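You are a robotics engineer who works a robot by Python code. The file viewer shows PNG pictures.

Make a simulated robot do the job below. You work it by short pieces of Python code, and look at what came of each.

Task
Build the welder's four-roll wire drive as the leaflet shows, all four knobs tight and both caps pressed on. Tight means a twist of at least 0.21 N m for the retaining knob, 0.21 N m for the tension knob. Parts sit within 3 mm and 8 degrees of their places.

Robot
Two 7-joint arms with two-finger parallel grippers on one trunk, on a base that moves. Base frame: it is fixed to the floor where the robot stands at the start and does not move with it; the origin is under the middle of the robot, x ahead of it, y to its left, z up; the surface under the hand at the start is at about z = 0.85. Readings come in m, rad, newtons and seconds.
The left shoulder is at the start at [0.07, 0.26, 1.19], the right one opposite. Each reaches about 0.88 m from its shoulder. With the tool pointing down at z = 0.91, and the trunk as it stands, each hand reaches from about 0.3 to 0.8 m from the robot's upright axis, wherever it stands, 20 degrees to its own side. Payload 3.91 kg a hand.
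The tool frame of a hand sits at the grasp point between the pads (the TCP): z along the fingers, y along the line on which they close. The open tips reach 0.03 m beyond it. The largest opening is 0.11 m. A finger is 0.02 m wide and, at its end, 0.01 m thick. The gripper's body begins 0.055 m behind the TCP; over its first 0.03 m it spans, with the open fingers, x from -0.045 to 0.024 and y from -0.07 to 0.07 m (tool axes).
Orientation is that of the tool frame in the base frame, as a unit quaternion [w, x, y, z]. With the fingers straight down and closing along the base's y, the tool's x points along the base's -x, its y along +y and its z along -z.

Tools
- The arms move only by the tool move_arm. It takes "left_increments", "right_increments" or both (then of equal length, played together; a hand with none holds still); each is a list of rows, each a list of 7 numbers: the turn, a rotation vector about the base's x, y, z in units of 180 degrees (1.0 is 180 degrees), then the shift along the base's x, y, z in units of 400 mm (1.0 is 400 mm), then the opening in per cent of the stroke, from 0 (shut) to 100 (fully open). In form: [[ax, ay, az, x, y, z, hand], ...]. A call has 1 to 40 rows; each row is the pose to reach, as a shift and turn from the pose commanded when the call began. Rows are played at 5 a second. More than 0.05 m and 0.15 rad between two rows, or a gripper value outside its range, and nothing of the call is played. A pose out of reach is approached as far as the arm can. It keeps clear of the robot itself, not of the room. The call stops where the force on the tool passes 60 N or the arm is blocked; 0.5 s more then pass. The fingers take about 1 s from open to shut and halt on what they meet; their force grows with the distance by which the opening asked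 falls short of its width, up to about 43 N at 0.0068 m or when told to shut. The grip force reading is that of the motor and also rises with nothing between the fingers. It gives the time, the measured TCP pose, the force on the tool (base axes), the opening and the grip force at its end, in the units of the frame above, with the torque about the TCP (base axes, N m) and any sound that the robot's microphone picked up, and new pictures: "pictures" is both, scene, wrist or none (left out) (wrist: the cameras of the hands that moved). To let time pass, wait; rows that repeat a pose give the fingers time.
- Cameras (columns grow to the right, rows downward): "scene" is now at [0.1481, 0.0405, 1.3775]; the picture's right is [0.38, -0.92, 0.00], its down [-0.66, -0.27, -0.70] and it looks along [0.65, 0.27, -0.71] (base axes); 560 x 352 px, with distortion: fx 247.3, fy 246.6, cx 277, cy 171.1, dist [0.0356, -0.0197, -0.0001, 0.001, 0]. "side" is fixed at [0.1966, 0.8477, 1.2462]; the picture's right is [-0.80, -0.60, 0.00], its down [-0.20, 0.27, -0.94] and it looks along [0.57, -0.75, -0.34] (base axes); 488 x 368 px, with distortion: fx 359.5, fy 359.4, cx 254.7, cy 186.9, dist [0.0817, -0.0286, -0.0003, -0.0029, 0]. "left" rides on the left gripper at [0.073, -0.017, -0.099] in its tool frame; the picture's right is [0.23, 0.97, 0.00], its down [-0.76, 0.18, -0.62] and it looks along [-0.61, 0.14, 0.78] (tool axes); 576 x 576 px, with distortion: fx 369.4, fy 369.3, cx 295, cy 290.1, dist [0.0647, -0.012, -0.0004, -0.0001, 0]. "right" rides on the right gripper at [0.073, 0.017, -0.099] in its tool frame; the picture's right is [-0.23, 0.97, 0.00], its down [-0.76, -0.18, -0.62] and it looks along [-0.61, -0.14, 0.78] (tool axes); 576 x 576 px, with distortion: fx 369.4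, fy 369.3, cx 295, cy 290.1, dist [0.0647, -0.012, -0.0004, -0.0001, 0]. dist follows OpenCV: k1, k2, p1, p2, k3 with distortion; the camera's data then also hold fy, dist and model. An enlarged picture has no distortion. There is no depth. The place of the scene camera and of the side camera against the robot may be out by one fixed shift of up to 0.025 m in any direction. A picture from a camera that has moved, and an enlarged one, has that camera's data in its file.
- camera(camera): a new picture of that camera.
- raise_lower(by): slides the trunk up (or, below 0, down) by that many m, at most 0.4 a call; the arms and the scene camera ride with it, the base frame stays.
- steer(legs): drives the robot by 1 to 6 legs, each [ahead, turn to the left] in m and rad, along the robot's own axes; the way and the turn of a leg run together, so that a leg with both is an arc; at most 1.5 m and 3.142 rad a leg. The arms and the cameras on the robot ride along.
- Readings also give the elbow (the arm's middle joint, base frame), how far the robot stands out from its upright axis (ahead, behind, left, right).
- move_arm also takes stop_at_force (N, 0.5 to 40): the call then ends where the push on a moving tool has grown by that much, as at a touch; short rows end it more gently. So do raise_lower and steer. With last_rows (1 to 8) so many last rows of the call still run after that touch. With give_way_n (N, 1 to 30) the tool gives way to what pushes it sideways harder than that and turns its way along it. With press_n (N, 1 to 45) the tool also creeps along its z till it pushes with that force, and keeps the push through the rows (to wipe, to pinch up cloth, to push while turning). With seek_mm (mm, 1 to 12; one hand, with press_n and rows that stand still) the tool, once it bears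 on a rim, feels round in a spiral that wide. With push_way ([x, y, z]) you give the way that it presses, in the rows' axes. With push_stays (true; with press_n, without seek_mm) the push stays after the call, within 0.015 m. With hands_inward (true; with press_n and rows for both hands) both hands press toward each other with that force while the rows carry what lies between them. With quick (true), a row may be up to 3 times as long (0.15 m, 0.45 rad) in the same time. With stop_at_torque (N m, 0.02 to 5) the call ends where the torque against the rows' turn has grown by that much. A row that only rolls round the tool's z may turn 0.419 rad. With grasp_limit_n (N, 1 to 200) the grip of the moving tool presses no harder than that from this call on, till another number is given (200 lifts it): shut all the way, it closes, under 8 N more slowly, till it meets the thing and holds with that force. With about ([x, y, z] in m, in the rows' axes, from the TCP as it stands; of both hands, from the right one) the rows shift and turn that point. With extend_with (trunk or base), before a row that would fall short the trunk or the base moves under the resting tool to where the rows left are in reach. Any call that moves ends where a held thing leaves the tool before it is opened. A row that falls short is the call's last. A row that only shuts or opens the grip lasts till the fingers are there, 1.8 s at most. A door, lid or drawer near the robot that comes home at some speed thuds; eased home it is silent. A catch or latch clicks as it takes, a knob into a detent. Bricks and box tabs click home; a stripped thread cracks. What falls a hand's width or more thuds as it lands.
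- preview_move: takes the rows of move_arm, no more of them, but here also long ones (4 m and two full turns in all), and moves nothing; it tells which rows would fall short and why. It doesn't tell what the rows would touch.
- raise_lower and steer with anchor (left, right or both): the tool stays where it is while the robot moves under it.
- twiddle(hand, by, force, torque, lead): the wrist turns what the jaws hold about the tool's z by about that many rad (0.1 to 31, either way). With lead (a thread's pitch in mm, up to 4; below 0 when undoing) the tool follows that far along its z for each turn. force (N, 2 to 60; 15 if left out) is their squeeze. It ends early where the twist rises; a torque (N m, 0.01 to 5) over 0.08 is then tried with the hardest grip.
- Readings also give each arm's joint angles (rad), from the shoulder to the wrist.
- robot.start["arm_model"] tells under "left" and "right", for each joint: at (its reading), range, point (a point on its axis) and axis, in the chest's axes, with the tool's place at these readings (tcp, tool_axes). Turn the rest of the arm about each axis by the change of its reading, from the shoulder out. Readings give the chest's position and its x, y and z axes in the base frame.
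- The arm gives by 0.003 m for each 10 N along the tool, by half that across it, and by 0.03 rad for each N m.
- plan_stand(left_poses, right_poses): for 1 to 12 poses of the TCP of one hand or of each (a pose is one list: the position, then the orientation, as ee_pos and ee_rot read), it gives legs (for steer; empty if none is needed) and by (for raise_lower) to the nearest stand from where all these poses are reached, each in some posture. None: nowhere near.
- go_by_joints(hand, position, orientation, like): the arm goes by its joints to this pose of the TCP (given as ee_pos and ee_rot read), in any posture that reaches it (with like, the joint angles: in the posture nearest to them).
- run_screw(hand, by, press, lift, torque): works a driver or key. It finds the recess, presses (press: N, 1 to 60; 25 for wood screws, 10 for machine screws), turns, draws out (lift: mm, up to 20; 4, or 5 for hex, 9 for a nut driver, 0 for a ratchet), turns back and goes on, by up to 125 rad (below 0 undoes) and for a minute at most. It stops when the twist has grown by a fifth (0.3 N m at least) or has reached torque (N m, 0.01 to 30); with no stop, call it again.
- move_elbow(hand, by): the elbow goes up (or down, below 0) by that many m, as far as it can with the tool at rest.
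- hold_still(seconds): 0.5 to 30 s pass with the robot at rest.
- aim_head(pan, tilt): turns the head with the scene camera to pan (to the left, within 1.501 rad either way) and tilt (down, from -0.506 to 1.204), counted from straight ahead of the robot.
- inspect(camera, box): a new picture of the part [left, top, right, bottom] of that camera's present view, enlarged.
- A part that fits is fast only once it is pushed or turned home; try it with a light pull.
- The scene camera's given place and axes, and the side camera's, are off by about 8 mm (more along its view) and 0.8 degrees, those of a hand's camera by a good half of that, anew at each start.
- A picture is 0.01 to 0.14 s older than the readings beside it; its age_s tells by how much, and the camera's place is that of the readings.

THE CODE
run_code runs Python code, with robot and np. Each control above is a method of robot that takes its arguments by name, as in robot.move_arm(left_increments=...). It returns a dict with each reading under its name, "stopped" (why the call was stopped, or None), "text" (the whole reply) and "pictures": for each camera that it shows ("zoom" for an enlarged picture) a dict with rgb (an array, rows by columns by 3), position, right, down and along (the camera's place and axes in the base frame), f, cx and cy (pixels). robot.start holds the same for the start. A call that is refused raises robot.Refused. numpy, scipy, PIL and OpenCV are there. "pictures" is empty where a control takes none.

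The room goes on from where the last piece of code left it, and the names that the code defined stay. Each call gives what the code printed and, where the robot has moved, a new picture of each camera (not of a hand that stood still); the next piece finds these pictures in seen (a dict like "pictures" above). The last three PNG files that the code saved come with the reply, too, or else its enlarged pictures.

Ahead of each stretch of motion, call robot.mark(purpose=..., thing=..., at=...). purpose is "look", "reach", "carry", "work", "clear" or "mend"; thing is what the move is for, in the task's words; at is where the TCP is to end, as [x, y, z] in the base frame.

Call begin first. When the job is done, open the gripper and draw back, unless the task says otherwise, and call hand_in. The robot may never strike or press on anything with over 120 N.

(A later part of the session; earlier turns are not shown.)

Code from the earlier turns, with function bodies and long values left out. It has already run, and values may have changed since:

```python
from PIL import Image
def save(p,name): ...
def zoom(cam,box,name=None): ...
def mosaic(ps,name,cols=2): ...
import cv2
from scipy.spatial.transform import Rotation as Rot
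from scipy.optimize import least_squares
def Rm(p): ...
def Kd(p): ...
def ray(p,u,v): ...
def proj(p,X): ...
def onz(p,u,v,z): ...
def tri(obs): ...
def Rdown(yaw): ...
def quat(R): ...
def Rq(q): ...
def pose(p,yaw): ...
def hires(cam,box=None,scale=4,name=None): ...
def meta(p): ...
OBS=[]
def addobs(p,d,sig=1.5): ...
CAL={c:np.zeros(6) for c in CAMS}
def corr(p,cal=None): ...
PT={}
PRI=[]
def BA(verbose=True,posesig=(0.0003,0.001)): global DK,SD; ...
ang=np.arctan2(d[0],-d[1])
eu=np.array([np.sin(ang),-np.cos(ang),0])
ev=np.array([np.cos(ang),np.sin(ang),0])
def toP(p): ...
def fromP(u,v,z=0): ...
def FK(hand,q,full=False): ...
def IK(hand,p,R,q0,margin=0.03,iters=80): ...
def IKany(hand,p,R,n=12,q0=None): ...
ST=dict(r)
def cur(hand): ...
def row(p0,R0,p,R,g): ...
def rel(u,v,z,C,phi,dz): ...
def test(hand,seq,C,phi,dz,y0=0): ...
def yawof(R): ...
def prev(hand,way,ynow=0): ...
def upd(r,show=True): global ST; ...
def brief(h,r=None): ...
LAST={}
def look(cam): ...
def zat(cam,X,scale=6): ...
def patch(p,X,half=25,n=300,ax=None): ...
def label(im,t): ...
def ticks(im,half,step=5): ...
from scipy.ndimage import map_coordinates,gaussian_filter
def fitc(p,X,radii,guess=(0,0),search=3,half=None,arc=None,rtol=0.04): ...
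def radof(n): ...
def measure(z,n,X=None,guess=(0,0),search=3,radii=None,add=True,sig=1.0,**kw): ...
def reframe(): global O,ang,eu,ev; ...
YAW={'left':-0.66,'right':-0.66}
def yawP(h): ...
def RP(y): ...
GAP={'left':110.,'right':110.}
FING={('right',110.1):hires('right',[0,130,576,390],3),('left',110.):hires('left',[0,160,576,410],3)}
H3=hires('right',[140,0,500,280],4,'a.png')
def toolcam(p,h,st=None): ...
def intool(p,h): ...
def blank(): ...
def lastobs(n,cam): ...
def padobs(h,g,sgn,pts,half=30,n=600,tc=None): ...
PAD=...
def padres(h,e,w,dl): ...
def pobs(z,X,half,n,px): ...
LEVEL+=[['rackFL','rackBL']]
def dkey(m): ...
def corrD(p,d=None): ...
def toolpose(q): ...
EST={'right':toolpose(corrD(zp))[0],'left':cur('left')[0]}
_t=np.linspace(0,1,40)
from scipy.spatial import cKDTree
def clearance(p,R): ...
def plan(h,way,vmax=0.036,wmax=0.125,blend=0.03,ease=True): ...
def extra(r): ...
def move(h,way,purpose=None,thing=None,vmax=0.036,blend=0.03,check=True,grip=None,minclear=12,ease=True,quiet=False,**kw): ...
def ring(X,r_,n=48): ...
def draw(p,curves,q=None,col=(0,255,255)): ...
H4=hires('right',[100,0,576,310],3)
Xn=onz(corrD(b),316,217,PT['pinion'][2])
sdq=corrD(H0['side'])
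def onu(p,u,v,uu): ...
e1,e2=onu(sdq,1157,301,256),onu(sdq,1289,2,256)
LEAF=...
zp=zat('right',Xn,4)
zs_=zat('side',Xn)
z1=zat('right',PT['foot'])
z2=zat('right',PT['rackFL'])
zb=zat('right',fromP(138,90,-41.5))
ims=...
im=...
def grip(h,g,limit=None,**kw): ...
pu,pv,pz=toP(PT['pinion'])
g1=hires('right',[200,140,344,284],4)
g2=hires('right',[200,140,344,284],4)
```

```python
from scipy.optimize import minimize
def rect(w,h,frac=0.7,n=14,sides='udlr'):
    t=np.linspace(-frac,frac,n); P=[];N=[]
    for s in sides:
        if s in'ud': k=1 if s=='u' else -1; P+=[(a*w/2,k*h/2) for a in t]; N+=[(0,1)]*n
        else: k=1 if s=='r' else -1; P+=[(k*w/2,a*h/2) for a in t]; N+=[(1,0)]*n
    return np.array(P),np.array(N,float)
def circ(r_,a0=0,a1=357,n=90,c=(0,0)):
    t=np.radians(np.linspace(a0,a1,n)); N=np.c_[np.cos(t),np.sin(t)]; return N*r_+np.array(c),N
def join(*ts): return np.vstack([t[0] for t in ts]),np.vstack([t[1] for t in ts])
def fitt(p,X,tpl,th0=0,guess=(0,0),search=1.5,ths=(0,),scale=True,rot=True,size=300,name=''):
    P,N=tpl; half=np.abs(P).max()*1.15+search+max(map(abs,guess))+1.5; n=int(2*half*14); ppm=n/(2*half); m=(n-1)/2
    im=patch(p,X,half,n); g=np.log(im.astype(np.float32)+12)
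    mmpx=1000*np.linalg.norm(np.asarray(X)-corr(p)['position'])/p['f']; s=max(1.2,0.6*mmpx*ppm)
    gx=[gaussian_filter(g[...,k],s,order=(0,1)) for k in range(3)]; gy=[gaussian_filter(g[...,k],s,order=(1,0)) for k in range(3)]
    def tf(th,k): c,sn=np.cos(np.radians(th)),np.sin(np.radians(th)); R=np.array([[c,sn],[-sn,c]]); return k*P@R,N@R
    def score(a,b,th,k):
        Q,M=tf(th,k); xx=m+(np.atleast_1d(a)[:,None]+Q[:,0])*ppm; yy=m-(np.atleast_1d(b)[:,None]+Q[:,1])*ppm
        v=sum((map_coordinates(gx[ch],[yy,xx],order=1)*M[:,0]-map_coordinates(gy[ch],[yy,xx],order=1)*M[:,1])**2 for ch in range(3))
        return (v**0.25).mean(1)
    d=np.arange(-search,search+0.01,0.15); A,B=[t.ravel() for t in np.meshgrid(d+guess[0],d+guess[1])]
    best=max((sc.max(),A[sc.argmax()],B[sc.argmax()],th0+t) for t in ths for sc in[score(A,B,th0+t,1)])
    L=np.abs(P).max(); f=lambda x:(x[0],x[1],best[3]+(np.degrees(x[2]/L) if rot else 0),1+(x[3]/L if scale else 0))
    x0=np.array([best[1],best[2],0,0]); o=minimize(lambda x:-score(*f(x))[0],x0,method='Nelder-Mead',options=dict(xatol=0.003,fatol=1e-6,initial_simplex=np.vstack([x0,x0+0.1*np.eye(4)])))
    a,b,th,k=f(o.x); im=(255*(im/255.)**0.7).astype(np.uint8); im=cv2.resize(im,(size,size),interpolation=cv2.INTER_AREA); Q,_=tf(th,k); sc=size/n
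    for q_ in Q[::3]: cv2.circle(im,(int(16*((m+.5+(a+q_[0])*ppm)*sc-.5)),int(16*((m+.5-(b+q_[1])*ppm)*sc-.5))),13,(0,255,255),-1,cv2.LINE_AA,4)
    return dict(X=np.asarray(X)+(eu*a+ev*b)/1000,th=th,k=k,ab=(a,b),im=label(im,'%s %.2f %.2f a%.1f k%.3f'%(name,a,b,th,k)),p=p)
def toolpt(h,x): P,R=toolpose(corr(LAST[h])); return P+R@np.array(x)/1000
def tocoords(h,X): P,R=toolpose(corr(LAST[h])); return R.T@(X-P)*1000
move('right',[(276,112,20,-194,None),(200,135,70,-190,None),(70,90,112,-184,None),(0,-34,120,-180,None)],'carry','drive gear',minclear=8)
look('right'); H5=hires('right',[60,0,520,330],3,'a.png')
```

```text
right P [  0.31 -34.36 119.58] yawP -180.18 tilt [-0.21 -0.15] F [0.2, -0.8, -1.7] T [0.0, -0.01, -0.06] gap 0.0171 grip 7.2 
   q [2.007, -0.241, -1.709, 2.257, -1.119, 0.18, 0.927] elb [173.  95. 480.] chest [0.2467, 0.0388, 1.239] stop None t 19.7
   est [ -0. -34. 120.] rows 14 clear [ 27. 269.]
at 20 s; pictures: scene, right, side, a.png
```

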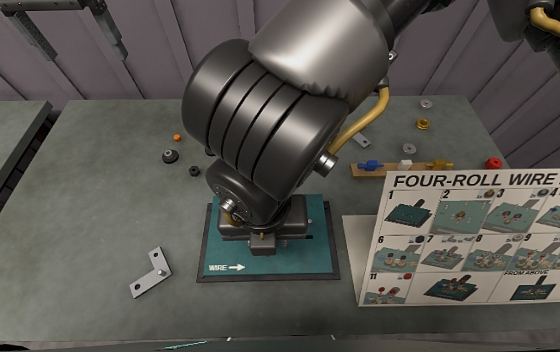

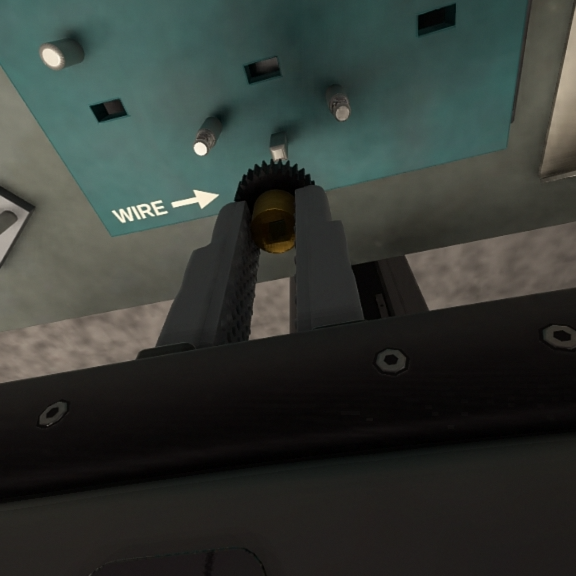

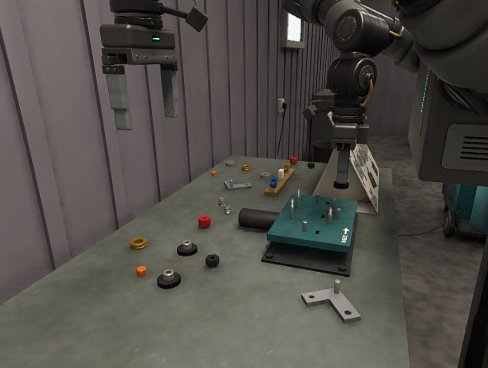

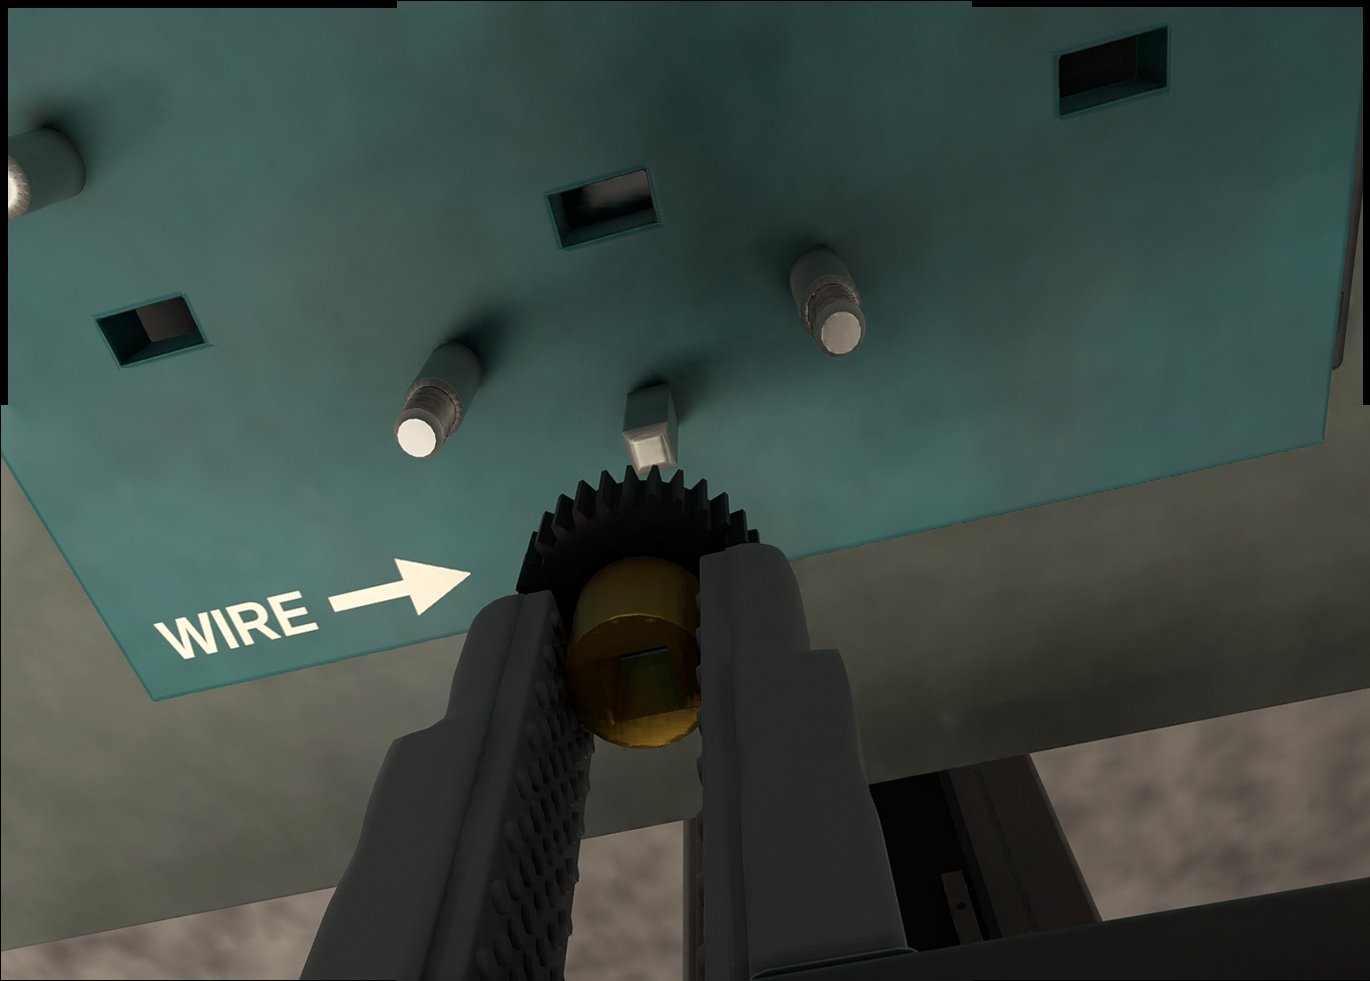

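```python
TPL={'post':circ(3.0),'stud':circ(3.0),'piv':circ(3.0),'slot':rect(17.2,9.2),'shaft':rect(4.6,4.6)}
def tplof(n):
    for k in TPL:
        if n.startswith(k): return TPL[k]
FT={}
for n in('postL','postR','pivL','slotL','slotC','slotR','shaft'):
    z=zat('right',PT[n]); FT[n]=fitt(z,PT[n],tplof(n),search=1.8,rot=n.startswith('s'),name=n)
Xh=toolpt('right',[0,0,17.5]); z=zat('right',Xh,5)
f1=fitt(z,Xh,rect(8.5,8.5,sides='udl'),ths=(-3,0,3),name='hole')
P_,R_=toolpose(corr(g2)); Xg=P_+R_@np.array([0,0,.0175]); f2=fitt(g2,Xg,rect(8.5,8.5),th0=-14,ths=(-3,0,3),name='hole g2')
f3=fitt(g2,Xg,join(circ(9,20,130),circ(9,200,310)),rot=False,name='hub g2')
print(tocoords('right',f1['X']),R_.T@(f2['X']-P_)*1000,R_.T@(f3['X']-P_)*1000,yawof(R_)-np.degrees(ang),yawof(toolpose(corr(z))[1])-np.degrees(ang))
mosaic([f['im'] for f in list(FT.values())+[f1,f2,f3]],'a.png',5)
```

```text
[ 1.0395  0.2518 17.5031] [ 1.0573  0.1084 17.5011] [ 1.2742  0.0389 17.5013] -194.10355332888423 -179.95209577334816
at 20 s; pictures: a.png
```

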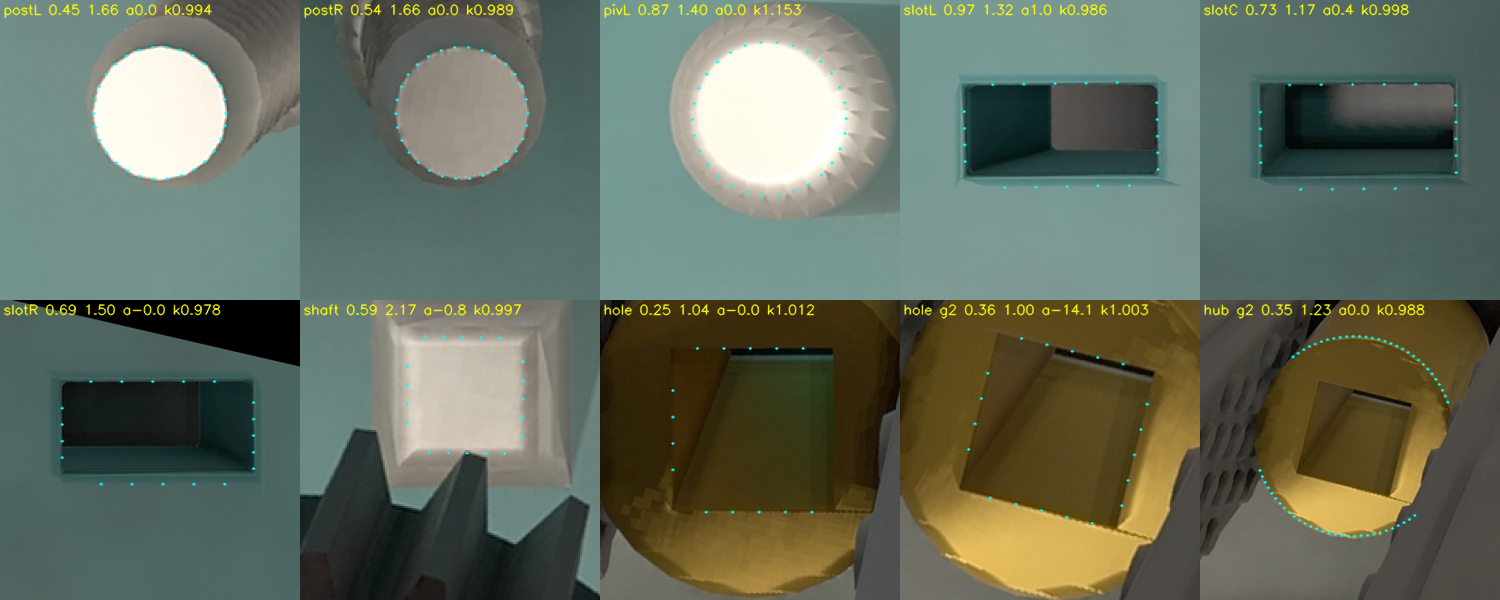

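```python
TPL['slot']=rect(16.9,8.4)
def addfit(n,f,sig=1.5): u,v=proj(corr(f['p']),f['X'])[0]; OBS.append((n,meta(f['p']),u,v,sig))
for n in('slotL','slotC','slotR'): FT[n]=fitt(FT[n]['p'],PT[n],TPL['slot'],search=2.2,rot=False,name=n); print(n,FT[n]['ab'],FT[n]['k'])
for n,f in FT.items(): addfit(n,f,3 if n.startswith('piv') else 1.5)
addobs(H5,dict(cFL=(154,701),cFR=(1323,442)),2)
BA(posesig=(0.0008,0.001)); reframe()
for n in('postL','postR','shaft','slotL','slotR','studL','studR','pivL','pivR'): print(n,toP(PT[n]).round(2))
P_,R_=toolpose(corrD(FT['postL']['p'])); print('tool',toP(P_),'est',toP(EST['right'])); EST['right']=P_
su,sv,sz=toP(PT['shaft'])
move('right',[(su-0.15,sv-0.7,72,-180,None)],'carry','drive gear',vmax=0.02)
look('right');look('side'); zs_=zat('side',fromP(0,-34,28)); 
Xt=fromP(0,-34,24.5); im=draw(zs_,[ring(PT['postL'],3),ring(PT['postR'],3),ring(PT['shaft'],2.3),ring(PT['shaft']+[0,0,.004],17),ring(PT['shaft']+[0,0,.014],17)],corrD(zs_))
mosaic([cv2.resize(i,None,fx=1.8,fy=1.8,interpolation=cv2.INTER_CUBIC) for i in(zs_['rgb'],im)],'a.png')
```

```text
slotL (np.float64(0.9516618251471844), np.float64(1.9320914672181833)) 1.0052379243690452
slotC (np.float64(0.6082587348301866), np.float64(1.9393207252427498)) 1.003533501844033
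slotR (np.float64(0.6798296449881825), np.float64(1.8317596883829217)) 0.995066173550895
scene [ 2.5 -0.6 -2.1  1.6 -5.2 -8.1] +- [2.9 3.  3.5 1.4 1.7 1.5]
side [-0.8 -1.5 -8.2  2.4 -3.4 -4. ] +- [2.8 3.8 3.1 1.3 2.  1.7]
left [-3.8 -1.9 -3.2  7.1  0.2  6.9] +- [1.4 1.4 1.1 2.6 2.6 2.2]
right [ 6.3  5.   6.5  4.5 -4.3 -3.1] +- [0.3 0.3 0.4 2.1 1.8 1.5]
shift [-1.0228 18.5001  5.0767] rms 0.6338308818358908
outliers []
O [0.5255 0.1636 0.9052] ang 18.555675610357934 [0.5668 0.5082 0.8252]
postL [-33.87 -19.11  37.42]
postR [ 34.14 -19.04  37.42]
shaft [  0.04 -33.94  24.19]
slotL [-84.9   -0.04   0.01]
slotR [84.92 -0.23  0.06]
studL [-33.77  66.79  47.85]
studR [34.   66.85 47.85]
pivL [-86.78  26.59  21.94]
pivR [86.88 26.63 21.91]
tool [  0.7872 -35.3674 121.2251] est [ -0.2021 -34.8294 120.2581]
right P [ -0.9  -34.74  69.13] yawP -179.56 tilt [0.09 0.13] F [0.4, -0.1, -0.8] T [-0.02, 0.01, -0.02] gap 0.0171 grip 6.8 
   q [1.888, -0.283, -1.822, 2.227, -1.114, 0.04, 0.892] elb [158. 103. 438.] chest [0.2466, 0.0387, 1.239] stop None t 21.1
   est [ -0.11 -34.64  72.  ] rows 5 clear [103. 442.]
at 21 s; pictures: scene, right, side, a.png
```

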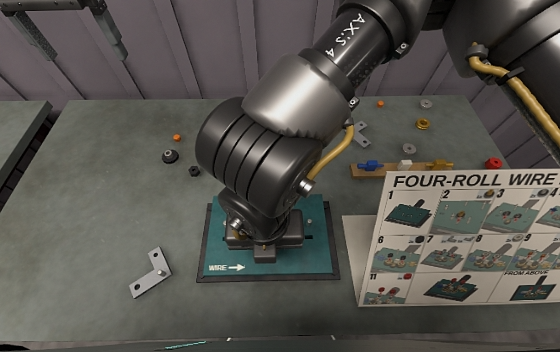

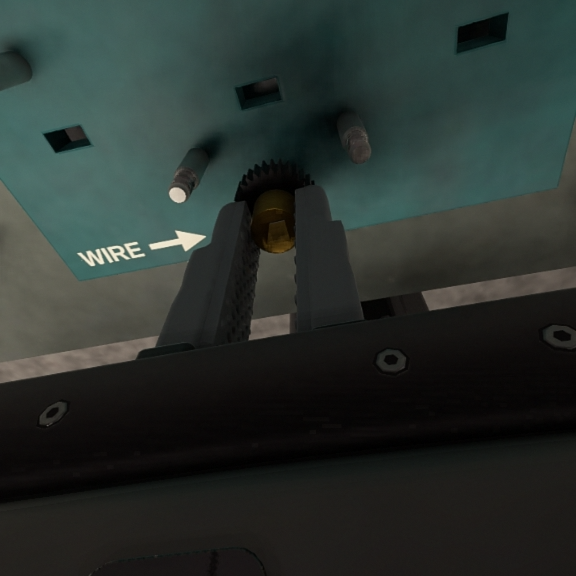

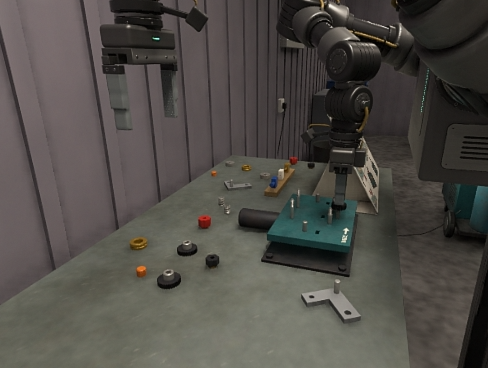

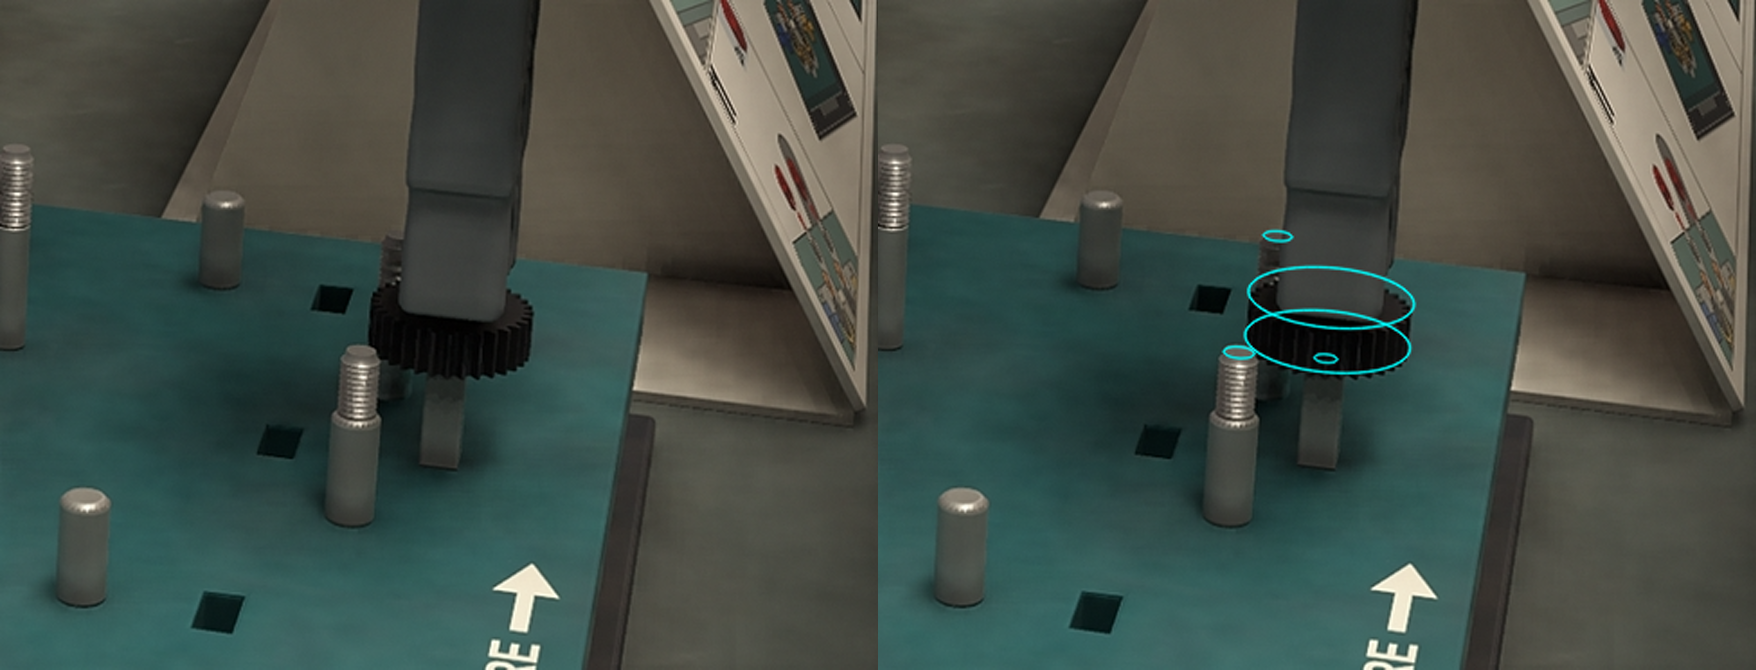

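```python
DP={}
def locate(h,names,search=2.5,add=True,show=True,sig={}):
    look(h); fs={}
    for n in names:
        z=zat(h,PT[n])
        if z is None: continue
        fs[n]=fitt(z,PT[n],tplof(n),search=search,rot=False,scale=False,name=n,size=220)
    uv={n:proj(corr(f['p']),f['X'])[0] for n,f in fs.items()}
    def res(d): return np.concatenate([(proj(corrD(f['p'],d),PT[n])[0]-uv[n])/sig.get(n,1.5) for n,f in fs.items()]+[d[:3]/0.002,d[3:]/0.0015])
    o=least_squares(res,np.zeros(6),x_scale=1e-3,loss='soft_l1',f_scale=2); d=o.x; DK[dkey(LAST[h])]=d
    P,R=toolpose(corrD(LAST[h],d)); t=Rot.from_matrix(R@Rdown(np.radians(yawof(R))).T).as_rotvec()
    print(h,'tool',toP(P).round(2),'was',toP(EST[h]).round(2),'yaw %.2f'%(yawof(R)-np.degrees(ang)),'tilt',np.degrees([t@eu,t@ev]).round(2),'d',(d*1000).round(1),'res px',dict(zip(fs,(o.fun[:-6].reshape(-1,2)*1.5).round(0).tolist())))
    EST[h]=P; DP[h]=(P,R)
    if add:
        for n,f in fs.items(): addfit(n,f)
    return [f['im'] for f in fs.values()]
def held(h,x): P,R=DP[h]; return toP(P+R@np.array(x)/1000)
ims=locate('right',['postL','postR','slotL','slotC','slotR'])
Xh=toolpt('right',[1,0,17.5]); z=zat('right',Xh,5); f1=fitt(z,Xh,rect(8.5,8.5,sides='udl'),ths=(-3,0,3),name='hole',size=220); x=tocoords('right',f1['X'])
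print(x,held('right',x),held('right',x+[0,0,26]),toP(PT['shaft']))
mosaic(ims+[f1['im']],'a.png',6)
```

```text
right tool [  0.42 -34.36  70.85] was [ -0.11 -34.64  72.  ] yaw -179.57 tilt [0.01 0.29] d [ 1.4 -1.  -0.6 -0.8  1.   0.1] res px {'postL': [2.0, 1.0], 'postR': [-1.0, -0.0], 'slotL': [-1.0, -0.0], 'slotC': [-0.0, -2.0], 'slotR': [0.0, 1.0]}
[ 0.8447  0.1445 17.4995] [  0.4701 -33.5151  53.3519] [  0.337  -33.5109  27.3523] [  0.0397 -33.9442  24.1854]
at 21 s; pictures: a.png
```

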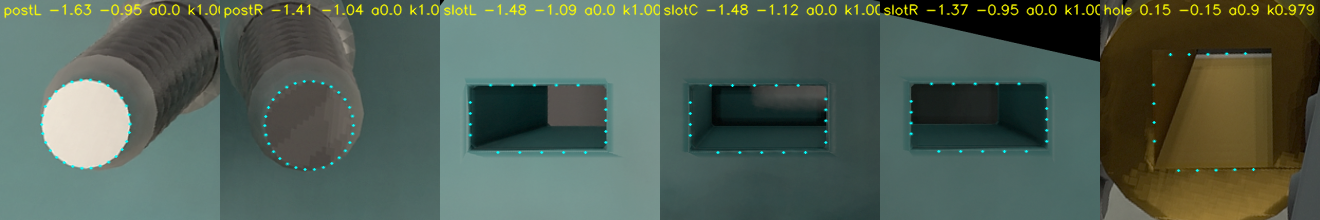

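```python
def insert(h,steps,du=0,dv=0,yaw=None,force=4,thing='',purpose='carry',level=True,**kw):
    """steps: depths in mm (cumulative); the sideways correction is made in the first row"""
    R0=DP[h][1] if level else None; rv=np.zeros(3)
    if level:
        y=yawof(R0)-np.degrees(ang) if yaw is None else yaw
        rv=Rot.from_matrix(RP(y)@R0.T).as_rotvec()
    rows=[[float(a) for a in np.r_[rv/np.pi,(eu*du+ev*dv+[0,0,-s])/400,GAP[h]/1.1]] for s in steps]
    pe=EST[h]+(eu*du+ev*dv+[0,0,-steps[-1]])/1000; z0=cur(h)[0][2]
    robot.mark(purpose=purpose,thing=thing,at=[float(a) for a in pe])
    if force: kw['stop_at_force']=force
    r=upd(robot.move_arm(**{h+'_increments':rows},**kw)); 
    if r['stopped']: pe[2]=cur(h)[0][2]
    EST[h]=pe; brief(h); print('   est',toP(pe).round(2)); extra(r); return r
def prof(*segs):
    out=[];s=0
    for end,st in segs:
        n=max(1,int(round(abs(end-s)/st))); out+=list(np.linspace(s,end,n+1)[1:]); s=end
    return out
def sideview(X,curves=(),fx=1.6,scale=6):
    look('side'); z=zat('side',X,scale); return cv2.resize(draw(z,curves,corrD(z)),None,fx=fx,fy=fx,interpolation=cv2.INTER_CUBIC)
insert('right',prof((1,1),(7,1.5),(24,4.2),(29,1)),du=-0.3,dv=-0.25,yaw=-180,thing='drive gear')
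ims=locate('right',['postL','postR','slotC'])
Xh=toolpt('right',[1,0,17.5]); z=zat('right',Xh,4)
mosaic([sideview(fromP(0,-34,15)),z],'a.png')
```

```text
right P [ -1.31 -35.34  43.93] yawP -180.14 tilt [-0.23 -0.04] F [0.7, -0.4, 0.6] T [-0.01, 0.02, 0.02] gap 0.0171 grip 7.3 
   q [1.834, -0.311, -1.895, 2.196, -1.1, -0.016, 0.88] elb [152. 107. 418.] chest [0.2471, 0.039, 1.2402] stop stopped in row 14 (right hand): the force on the tool changed by as much as was asked; the commanded pose now lies on the row's line, as far along as the tool got t 24.5
   est [  0.12 -34.61  43.93]
   >> ["stopped in row 14 (right hand): the force on the tool changed by as much as was asked; the commanded pose now lies on the row's line, as far along as the tool got"]
right tool [ -0.34 -34.58  44.31] was [  0.12 -34.61  43.93] yaw -180.03 tilt [-0.11 -0.32] d [-0.2 -0.5 -0.2  0.1 -0.1  2.2] res px {'postL': [1.0, 1.0], 'postR': [0.0, -1.0], 'slotC': [-1.0, 0.0]}
at 24 s; pictures: scene, right, side, a.png
```

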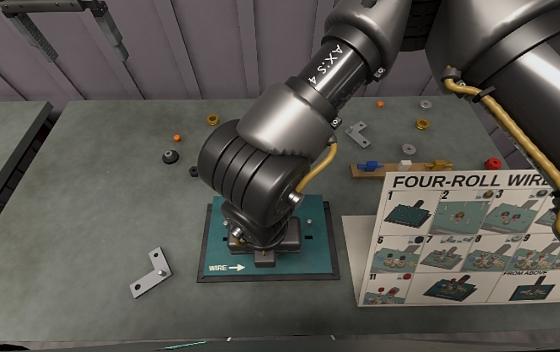

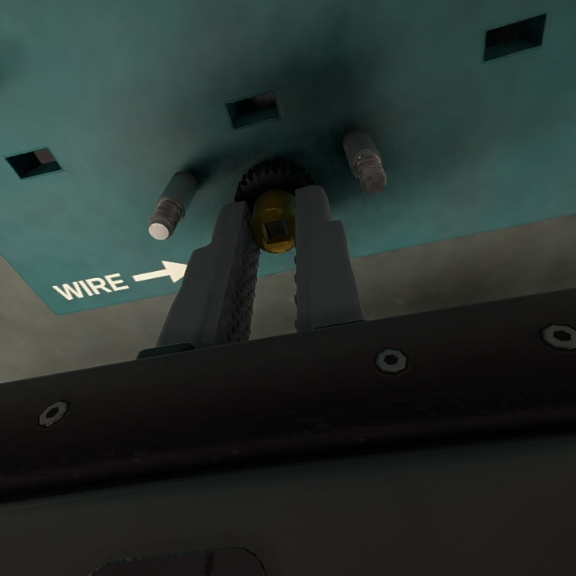

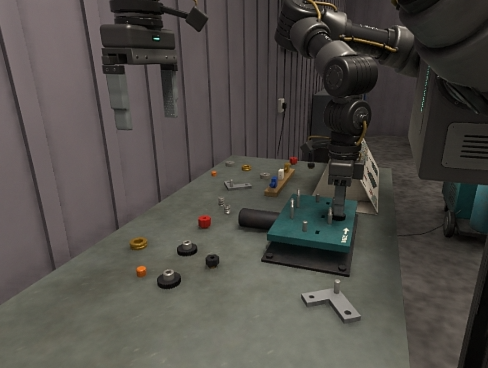

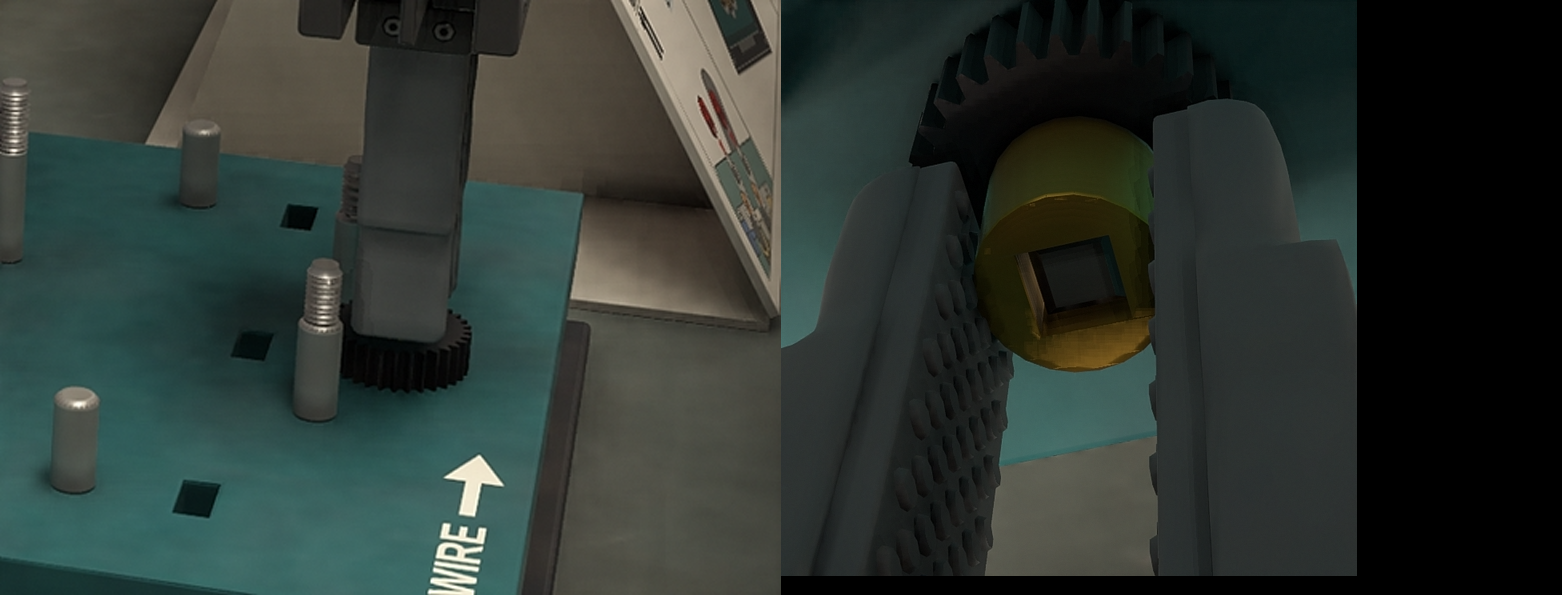

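```python
def move2(ways,purpose,thing,at,pre=None,delay={},minclear=12,vmax=0.036,**kw):
    """both hands together; pre: {hand: gap} opens that hand in a first row"""
    P={}; 
    for h,g in (pre or {}).items(): GAP[h]=g
    for h,w in ways.items():
        rows,y,g,pe,cl=plan(h,w,vmax=vmax)
        if cl.min()<minclear: raise RuntimeError('clearance %s %s'%(h,cl))
        z=[[0.]*6+[GAP[h]/1.1]]
        P[h]=(z*((1 if pre else 0)+delay.get(h,0))+rows,y,g,pe,cl)
    n=max(len(v[0]) for v in P.values()); args={h+'_increments':v[0]+[v[0][-1]]*(n-len(v[0])) for h,v in P.items()}
    t=robot.preview_move(**args)['text']
    if 'every row' not in t: print('PREVIEW',t); raise RuntimeError('not in reach')
    robot.mark(purpose=purpose,thing=thing,at=[float(a) for a in P[at][3]])
    r=upd(robot.move_arm(**args,**kw))
    for h,(rows,y,g,pe,cl) in P.items():
        YAW[h]=y; GAP[h]=g; yawP(h); EST[h]=pe if r['stopped'] is None else cur(h)[0]; brief(h); print('   est',toP(EST[h]).round(2),'rows',len(rows),'clear',cl.round(0))
    extra(r); return r
def release(h,g,up,thing):
    """open, then straight up"""
    rows=[[0,0,0,0,0,0,g/1.1]]+[[0,0,0,0,0,up*t/400,g/1.1] for t in(0.35,1.0)]
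    pe=EST[h]+[0,0,up/1000]; robot.mark(purpose='clear',thing=thing,at=[float(a) for a in pe])
    r=upd(robot.move_arm(**{h+'_increments':rows})); GAP[h]=g; EST[h]=pe; extra(r); print('released',ST[h+'_finger_gap'],ST[h+'_contact_force'],r['stopped'])
robot.mark(purpose='clear',thing='drive gear',at=[float(a) for a in EST['right']])
grip('right',27)
gu,gv,gz=toP(PT['gearB'])
move2({'right':[(0,-34,95,-180,None),(70,100,105,-135,30),(180,175,85,-100,32),(265,189,64,-90,32)],'left':[(gu-20,gv,140,-70,45),(gu,gv,gz+72,-90,36)]},'reach','idler gear','left')
blank()
```

```text
right gap 0.0271 grip 0.0 F [-0.1, 0.0, -0.2] stop None
   >> ['left_mean force: [0.2, -0.24, -0.09]', 'right_mean force: [-0.01, 0.03, 0.24]']
right P [267.29 189.78  63.03] yawP -90.00 tilt [0.04 0.25] F [-0.2, -0.2, 0.1] T [-0.04, 0.03, 0.0] gap 0.0315 grip 0.0 
   q [1.936, 0.489, -2.208, 1.93, -1.033, 0.15, -1.775] elb [449.  88. 444.] chest [0.2478, 0.039, 1.2428] stop None t 29.4
   est [265. 189.  64.] rows 18 clear [ 48. 256.]
left P [-155.11  269.45   41.13] yawP -90.00 tilt [-0.25  0.04] F [-0.3, -0.2, -0.2] T [0.02, 0.01, -0.01] gap 0.0357 grip 0.1 
   q [1.841, 0.311, -2.22, 1.56, -1.005, 0.267, 1.253] elb [-316.  130.  417.] chest [0.2478, 0.039, 1.2428] stop None t 29.4
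   est [-157.46  271.76   41.12] rows 15 clear [340. 163.]
at 29 s; pictures: scene, right, left, side, z.png
```

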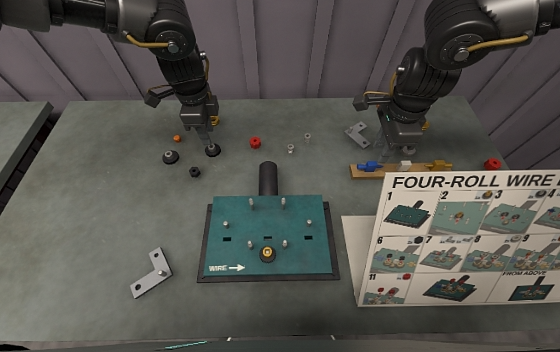

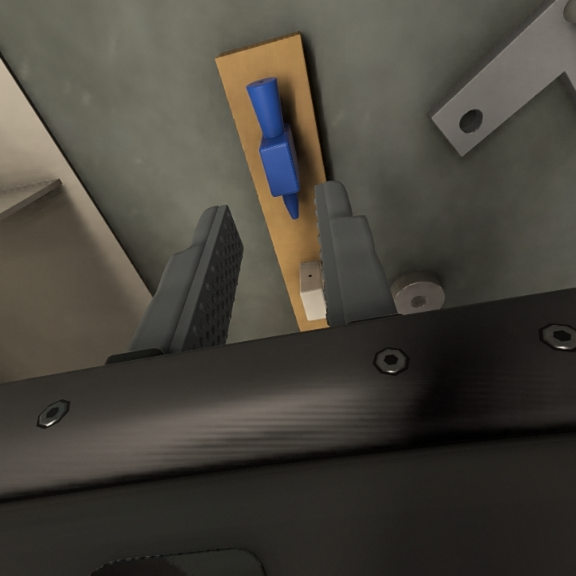

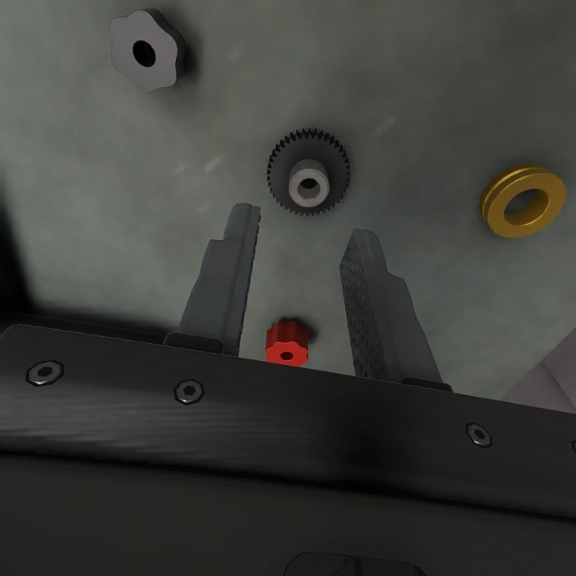

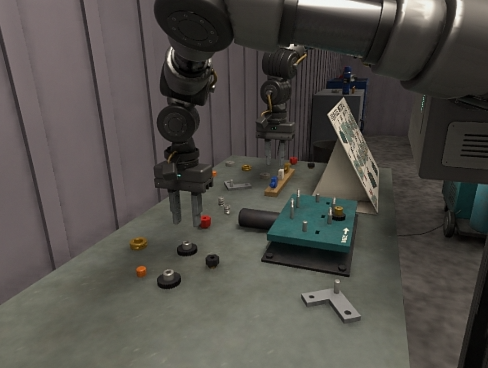

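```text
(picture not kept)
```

```python
for c in('left','scene','side','right'): look(c)
FING['left',35.7]=hires('left',[230,190,440,380],3)
ims=[]
for g,sgn in((110.,1),(35.7,1),(110.,-1)):
    im=patch(intool(FING['left',g],'left'),np.array([0,sgn*g/2000,0.01]),30,600,ax=(np.array([1.,0,0]),np.array([0,0,-1.])))
    ims.append(label(ticks(im,30),'%s %s'%(g,sgn))[300:])
mosaic(ims,'b.png',3)
TPL.update(gear=join(circ(5.65),circ(8.75)),roll=join(circ(10.9),circ(17)),blk=circ(4.4),red=circ(4.6))
FT={n:fitt(zat('left',PT[n],4 if n!='red1' else 6),PT[n],tplof(n),search=4,rot=False,name=n,size=330) for n in('gearB','blk1','roll1','red1')}
zg=FT['gearB']['p']; zpin=zat('scene',fromP(0,-34,10))
mosaic([f['im'] for f in FT.values()],'a.png',4)
mosaic([ticks(patch(zg,FT['gearB']['X']-[0,0,.0135],30,660),30),ticks(patch(zpin,fromP(0,-34,10),25,660),25)],'c.png')
```

```text
at 29 s; pictures: b.png, a.png, c.png
```

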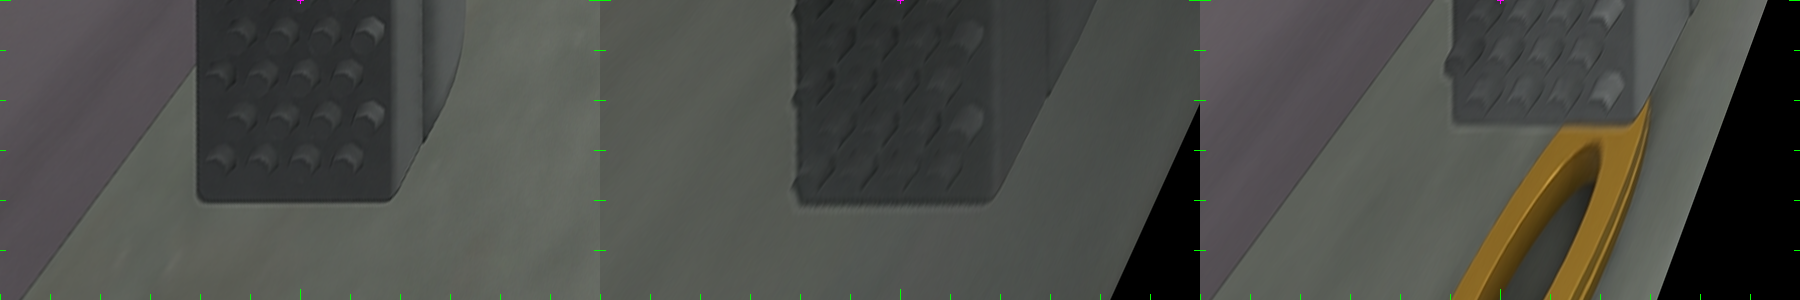

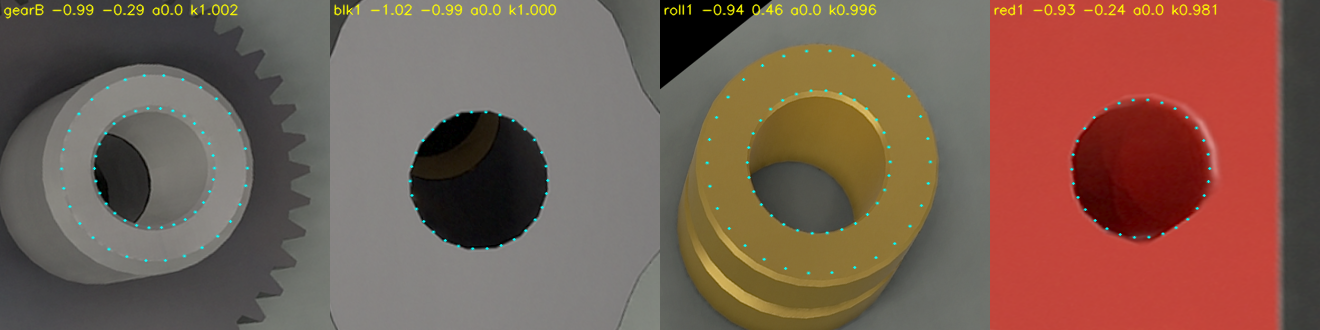

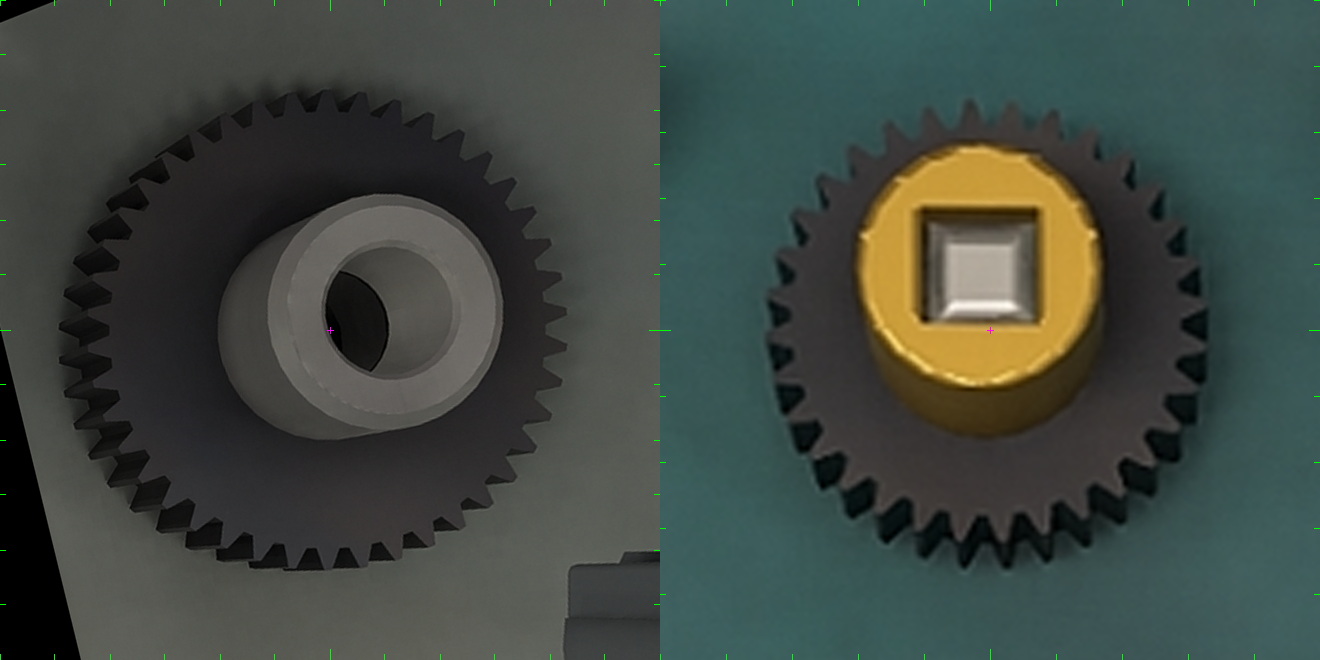

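```python
PAD+=padobs('left',110.,1,[(197,503),(395,503)])+padobs('left',35.7,1,[(196,506),(396,506)])+padobs('left',110.,-1,[(253,426),(436,426)])
PRI[:]=[lambda P,cal: padres('right',cal['right'],0.0098,0.0007)/0.3,lambda P,cal: padres('left',cal['left'],0.0098,0.0007)/0.3]
for n,f in FT.items(): addfit(n,f,2)
BA(posesig=(0.0008,0.001)); reframe(); print(padres('left',CAL['left'],0.0098,0.0007).round(2))
def geartpl(N,rt,a0=0,a1=360):
    P=[];M=[]
    for k in range(N):
        a=360*k/N
        if not((a-a0)%360<=(a1-a0)): continue
        c,s=np.cos(np.radians(a)),np.sin(np.radians(a)); R=np.array([[c,s],[-s,c]])
        for sg in(1,-1):
            for d in(0.3,0.9,1.5): P.append(np.array([rt-d,sg*(0.25+0.4*d)])@R); M.append(np.array([0.37,sg*0.93])@R)
        P.append(np.array([rt,0])@R); M.append(np.array([1.,0])@R)
    return np.array(P),np.array(M)
def spectrum(p,X,r_,a0,a1):
    t=np.radians(np.linspace(a0,a1,1500)); P=X+(np.outer(np.cos(t),eu)+np.outer(np.sin(t),ev))*r_/1000; uv=proj(corr(p),P)
    v=map_coordinates(p['rgb'][...,1].astype(float),[uv[:,1],uv[:,0]],order=1); v-=gaussian_filter(v,60)
    Ns=np.arange(26,50); A=np.array([abs((v*np.exp(-1j*N*t)).sum()) for N in Ns]); return Ns[A.argsort()[::-1][:3]]
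Xg=FT['gearB']['X']-[0,0,.0135]
print(spectrum(zg,Xg,20.9,-70,130),spectrum(zpin,fromP(0,-33.5,10),15.8,-10,190))
fg=fitt(zg,Xg,geartpl(42,21.8),ths=np.arange(0,8.5,1),search=1.2,size=600,name='gearB')
fp=fitt(zpin,fromP(0,-33.5,10),geartpl(32,16.7),ths=np.arange(0,11.2,1),search=1.2,size=600,name='pinion')
print(fg['th'],fp['th']); mosaic([fg['im'],fp['im']],'a.png')
```

```text
scene [ 2.9 -1.  -2.6  1.7 -5.7 -8. ] +- [2.8 2.9 3.5 1.3 1.5 1.2]
side [-1.  -1.7 -8.4  2.4 -3.3 -3.9] +- [2.7 3.8 2.9 1.3 1.7 1.6]
left [-2.5 -1.9 -2.6  7.7  1.7  8.2] +- [0.4 0.3 0.4 1.8 1.9 1.4]
right [ 6.3  5.   6.4  4.5 -4.1 -2.9] +- [0.3 0.3 0.3 2.  1.6 1.3]
shift [-1.701  19.4042  5.0093] rms 0.6418532176766466
outliers []
O [0.5253 0.1639 0.905 ] ang 18.561883801768577 [0.3544 0.3487 0.577 ]
[ 0.1  -0.12  0.08 -0.06 -0.09 -0.12 -0.16  0.09  0.07  0.24  0.07  0.04]
[42 41 46] [30 28 31]
4.432453105312149 4.29494058902695
at 29 s; pictures: a.png
```

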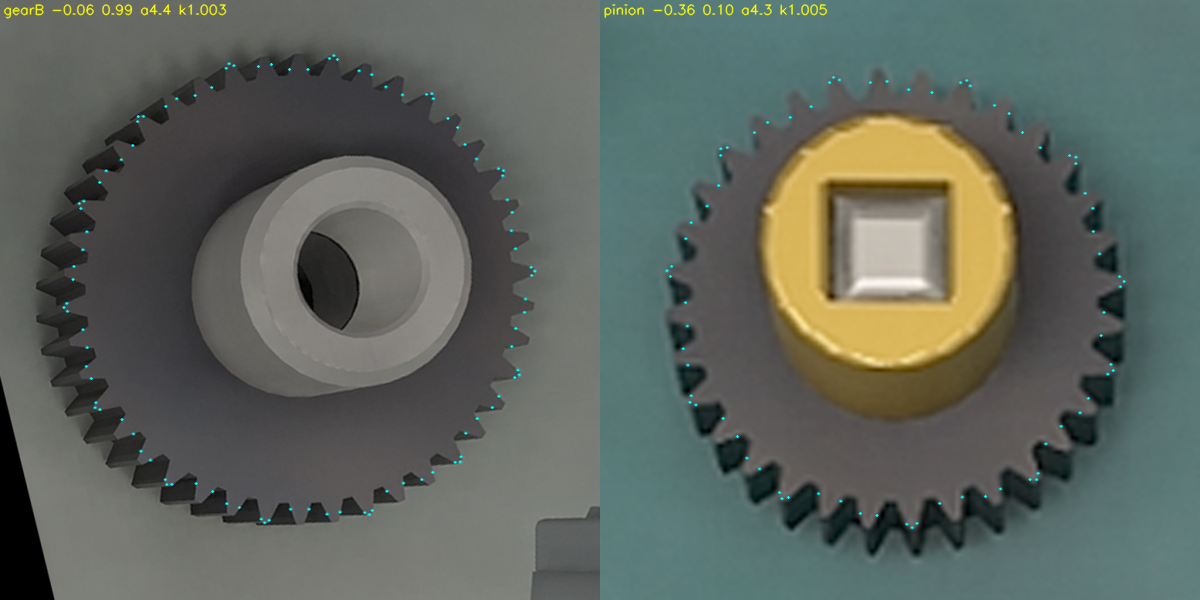

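```python
def unwrap(p,X,r0,r1,w=1440,h=70):
    t=np.radians(np.linspace(0,360,w,endpoint=False)); rr=np.linspace(r1,r0,h)
    P=X+(np.cos(t)[None,:,None]*eu+np.sin(t)[None,:,None]*ev)*rr[:,None,None]/1000
    uv=proj(corr(p),P.reshape(-1,3)).reshape(h,w,2).astype(np.float32); im=cv2.remap(p['rgb'],uv[...,0],uv[...,1],cv2.INTER_CUBIC)
    im=np.ascontiguousarray((255*(im/255.)**0.6).astype(np.uint8))
    for k in range(0,360,10): cv2.line(im,(k*4,0),(k*4,10 if k%90 else 20),(0,255,0),1)
    return im
ims=[unwrap(zpin,fp['X'],13,18.5),unwrap(zg,fg['X'],18,23.5)]
for N in(30,31,32):
    f=fitt(zpin,fp['X'],geartpl(N,16.7),ths=np.arange(0,12,1),search=0.3,size=480,name='N%d'%N); print(N,f['th'],f['ab'],f['k'])
mosaic(ims,'a.png',1)
```

```text
30 10.34903563980207 (np.float64(0.12781513893645616), np.float64(-0.3368851282449753)) 0.9918406661184835
31 6.376731936518727 (np.float64(0.2852067878105062), np.float64(-0.5013557253442593)) 0.9843013603189729
32 4.275524708020442 (np.float64(0.0007918139599706602), np.float64(0.0029499204501432013)) 1.004887073535754
at 29 s; pictures: a.png
```

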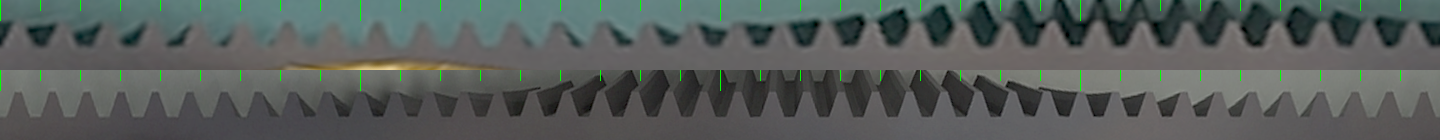

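```python
EST['left']=toolpose(corrD(zg))[0]; print(toP(EST['left']),toP(PT['gearB']))
def pick(h,X,dz,yaw,gap,thing,force=7,vmax=0.022,mid=22,**kw):
    u,v,z=toP(X); 
    move(h,[(u,v,z+dz+mid,yaw,gap),(u,v,z+dz,yaw,gap)],'reach',thing,vmax=vmax,quiet=True,**kw)
    robot.mark(purpose='reach',thing=thing,at=[float(a) for a in EST[h]])
    r=upd(robot.move_arm(**{h+'_increments':[[0,0,0,0,0,0,0]]},grasp_limit_n=force)); GAP[h]=0
    print(h,'gap',ST[h+'_finger_gap'],'grip',ST[h+'_finger_force'],'F',ST[h+'_contact_force'],'stop',r['stopped'])
    return ST[h+'_finger_gap']*1000
g=pick('left',PT['gearB'],19,-90,30,'idler gear')
assert 17<g<21
gu,gv,gz=toP(PT['gearB'])
move('left',[(gu,gv,40,-90,None),(-100,170,108,-92,None),(34,-10,108,-94.3,None),(34,-19,86,-94.3,None)],'carry','idler gear')
ims=locate('left',['postL','slotC','studL','studR','slotR','pivR'])
Xh=toolpt('left',[0,0,19]); z=zat('left',Xh,3.5); f1=fitt(z,Xh,TPL['gear'],rot=False,name='hub',size=440); x=tocoords('left',f1['X'])
f2=fitt(z,toolpt('left',x+[0,0,13.5]),geartpl(42,21.85,130,230),ths=np.arange(0,8.5,1),search=0.6,scale=False,size=440,name='teeth')
print(x,held('left',x),held('left',x+[0,0,23.6]),toP(PT['postR']),f2['th'])
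mosaic(ims,'a.png',6); mosaic([f1['im'],f2['im'],sideview(fromP(34,-19,35),fx=1.2)],'b.png',3)
```

```text
[-155.6401  269.3046   42.465 ] [-157.6059  272.2328  -31.0506]
left gap 0.0189 grip 6.2 F [-0.2, -0.3, -0.2] stop None
left P [ 32.66 -17.79  85.46] yawP -94.18 tilt [0. 0.] F [-0.4, 0.0, -1.2] T [-0.02, 0.03, 0.01] gap 0.0189 grip 6.1 
   q [1.904, -0.168, -1.81, 2.299, -1.134, 0.058, 2.375] elb [-134.  117.  445.] chest [0.2473, 0.0391, 1.2402] stop None t 35.5
   est [ 34. -19.  86.] rows 15 clear [ 93. 173.]
left tool [ 32.88 -17.53  84.99] was [ 34. -19.  86.] yaw -94.27 tilt [-0.13  0.1 ] d [ 0.5  0.   0.2 -0.2 -1.   1.6] res px {'postL': [-1.0, 0.0], 'slotC': [1.0, 0.0], 'studR': [1.0, 0.0], 'slotR': [-8.0, 1.0], 'pivR': [6.0, -3.0]}
[-1.4716 -0.1538 18.9981] [ 34.3049 -17.8333  65.9887] [ 34.2619 -17.8856  42.3888] [ 34.1273 -19.0615  37.5457] 1.2433215845895518
at 36 s; pictures: scene, left, side, a.png, b.png
```

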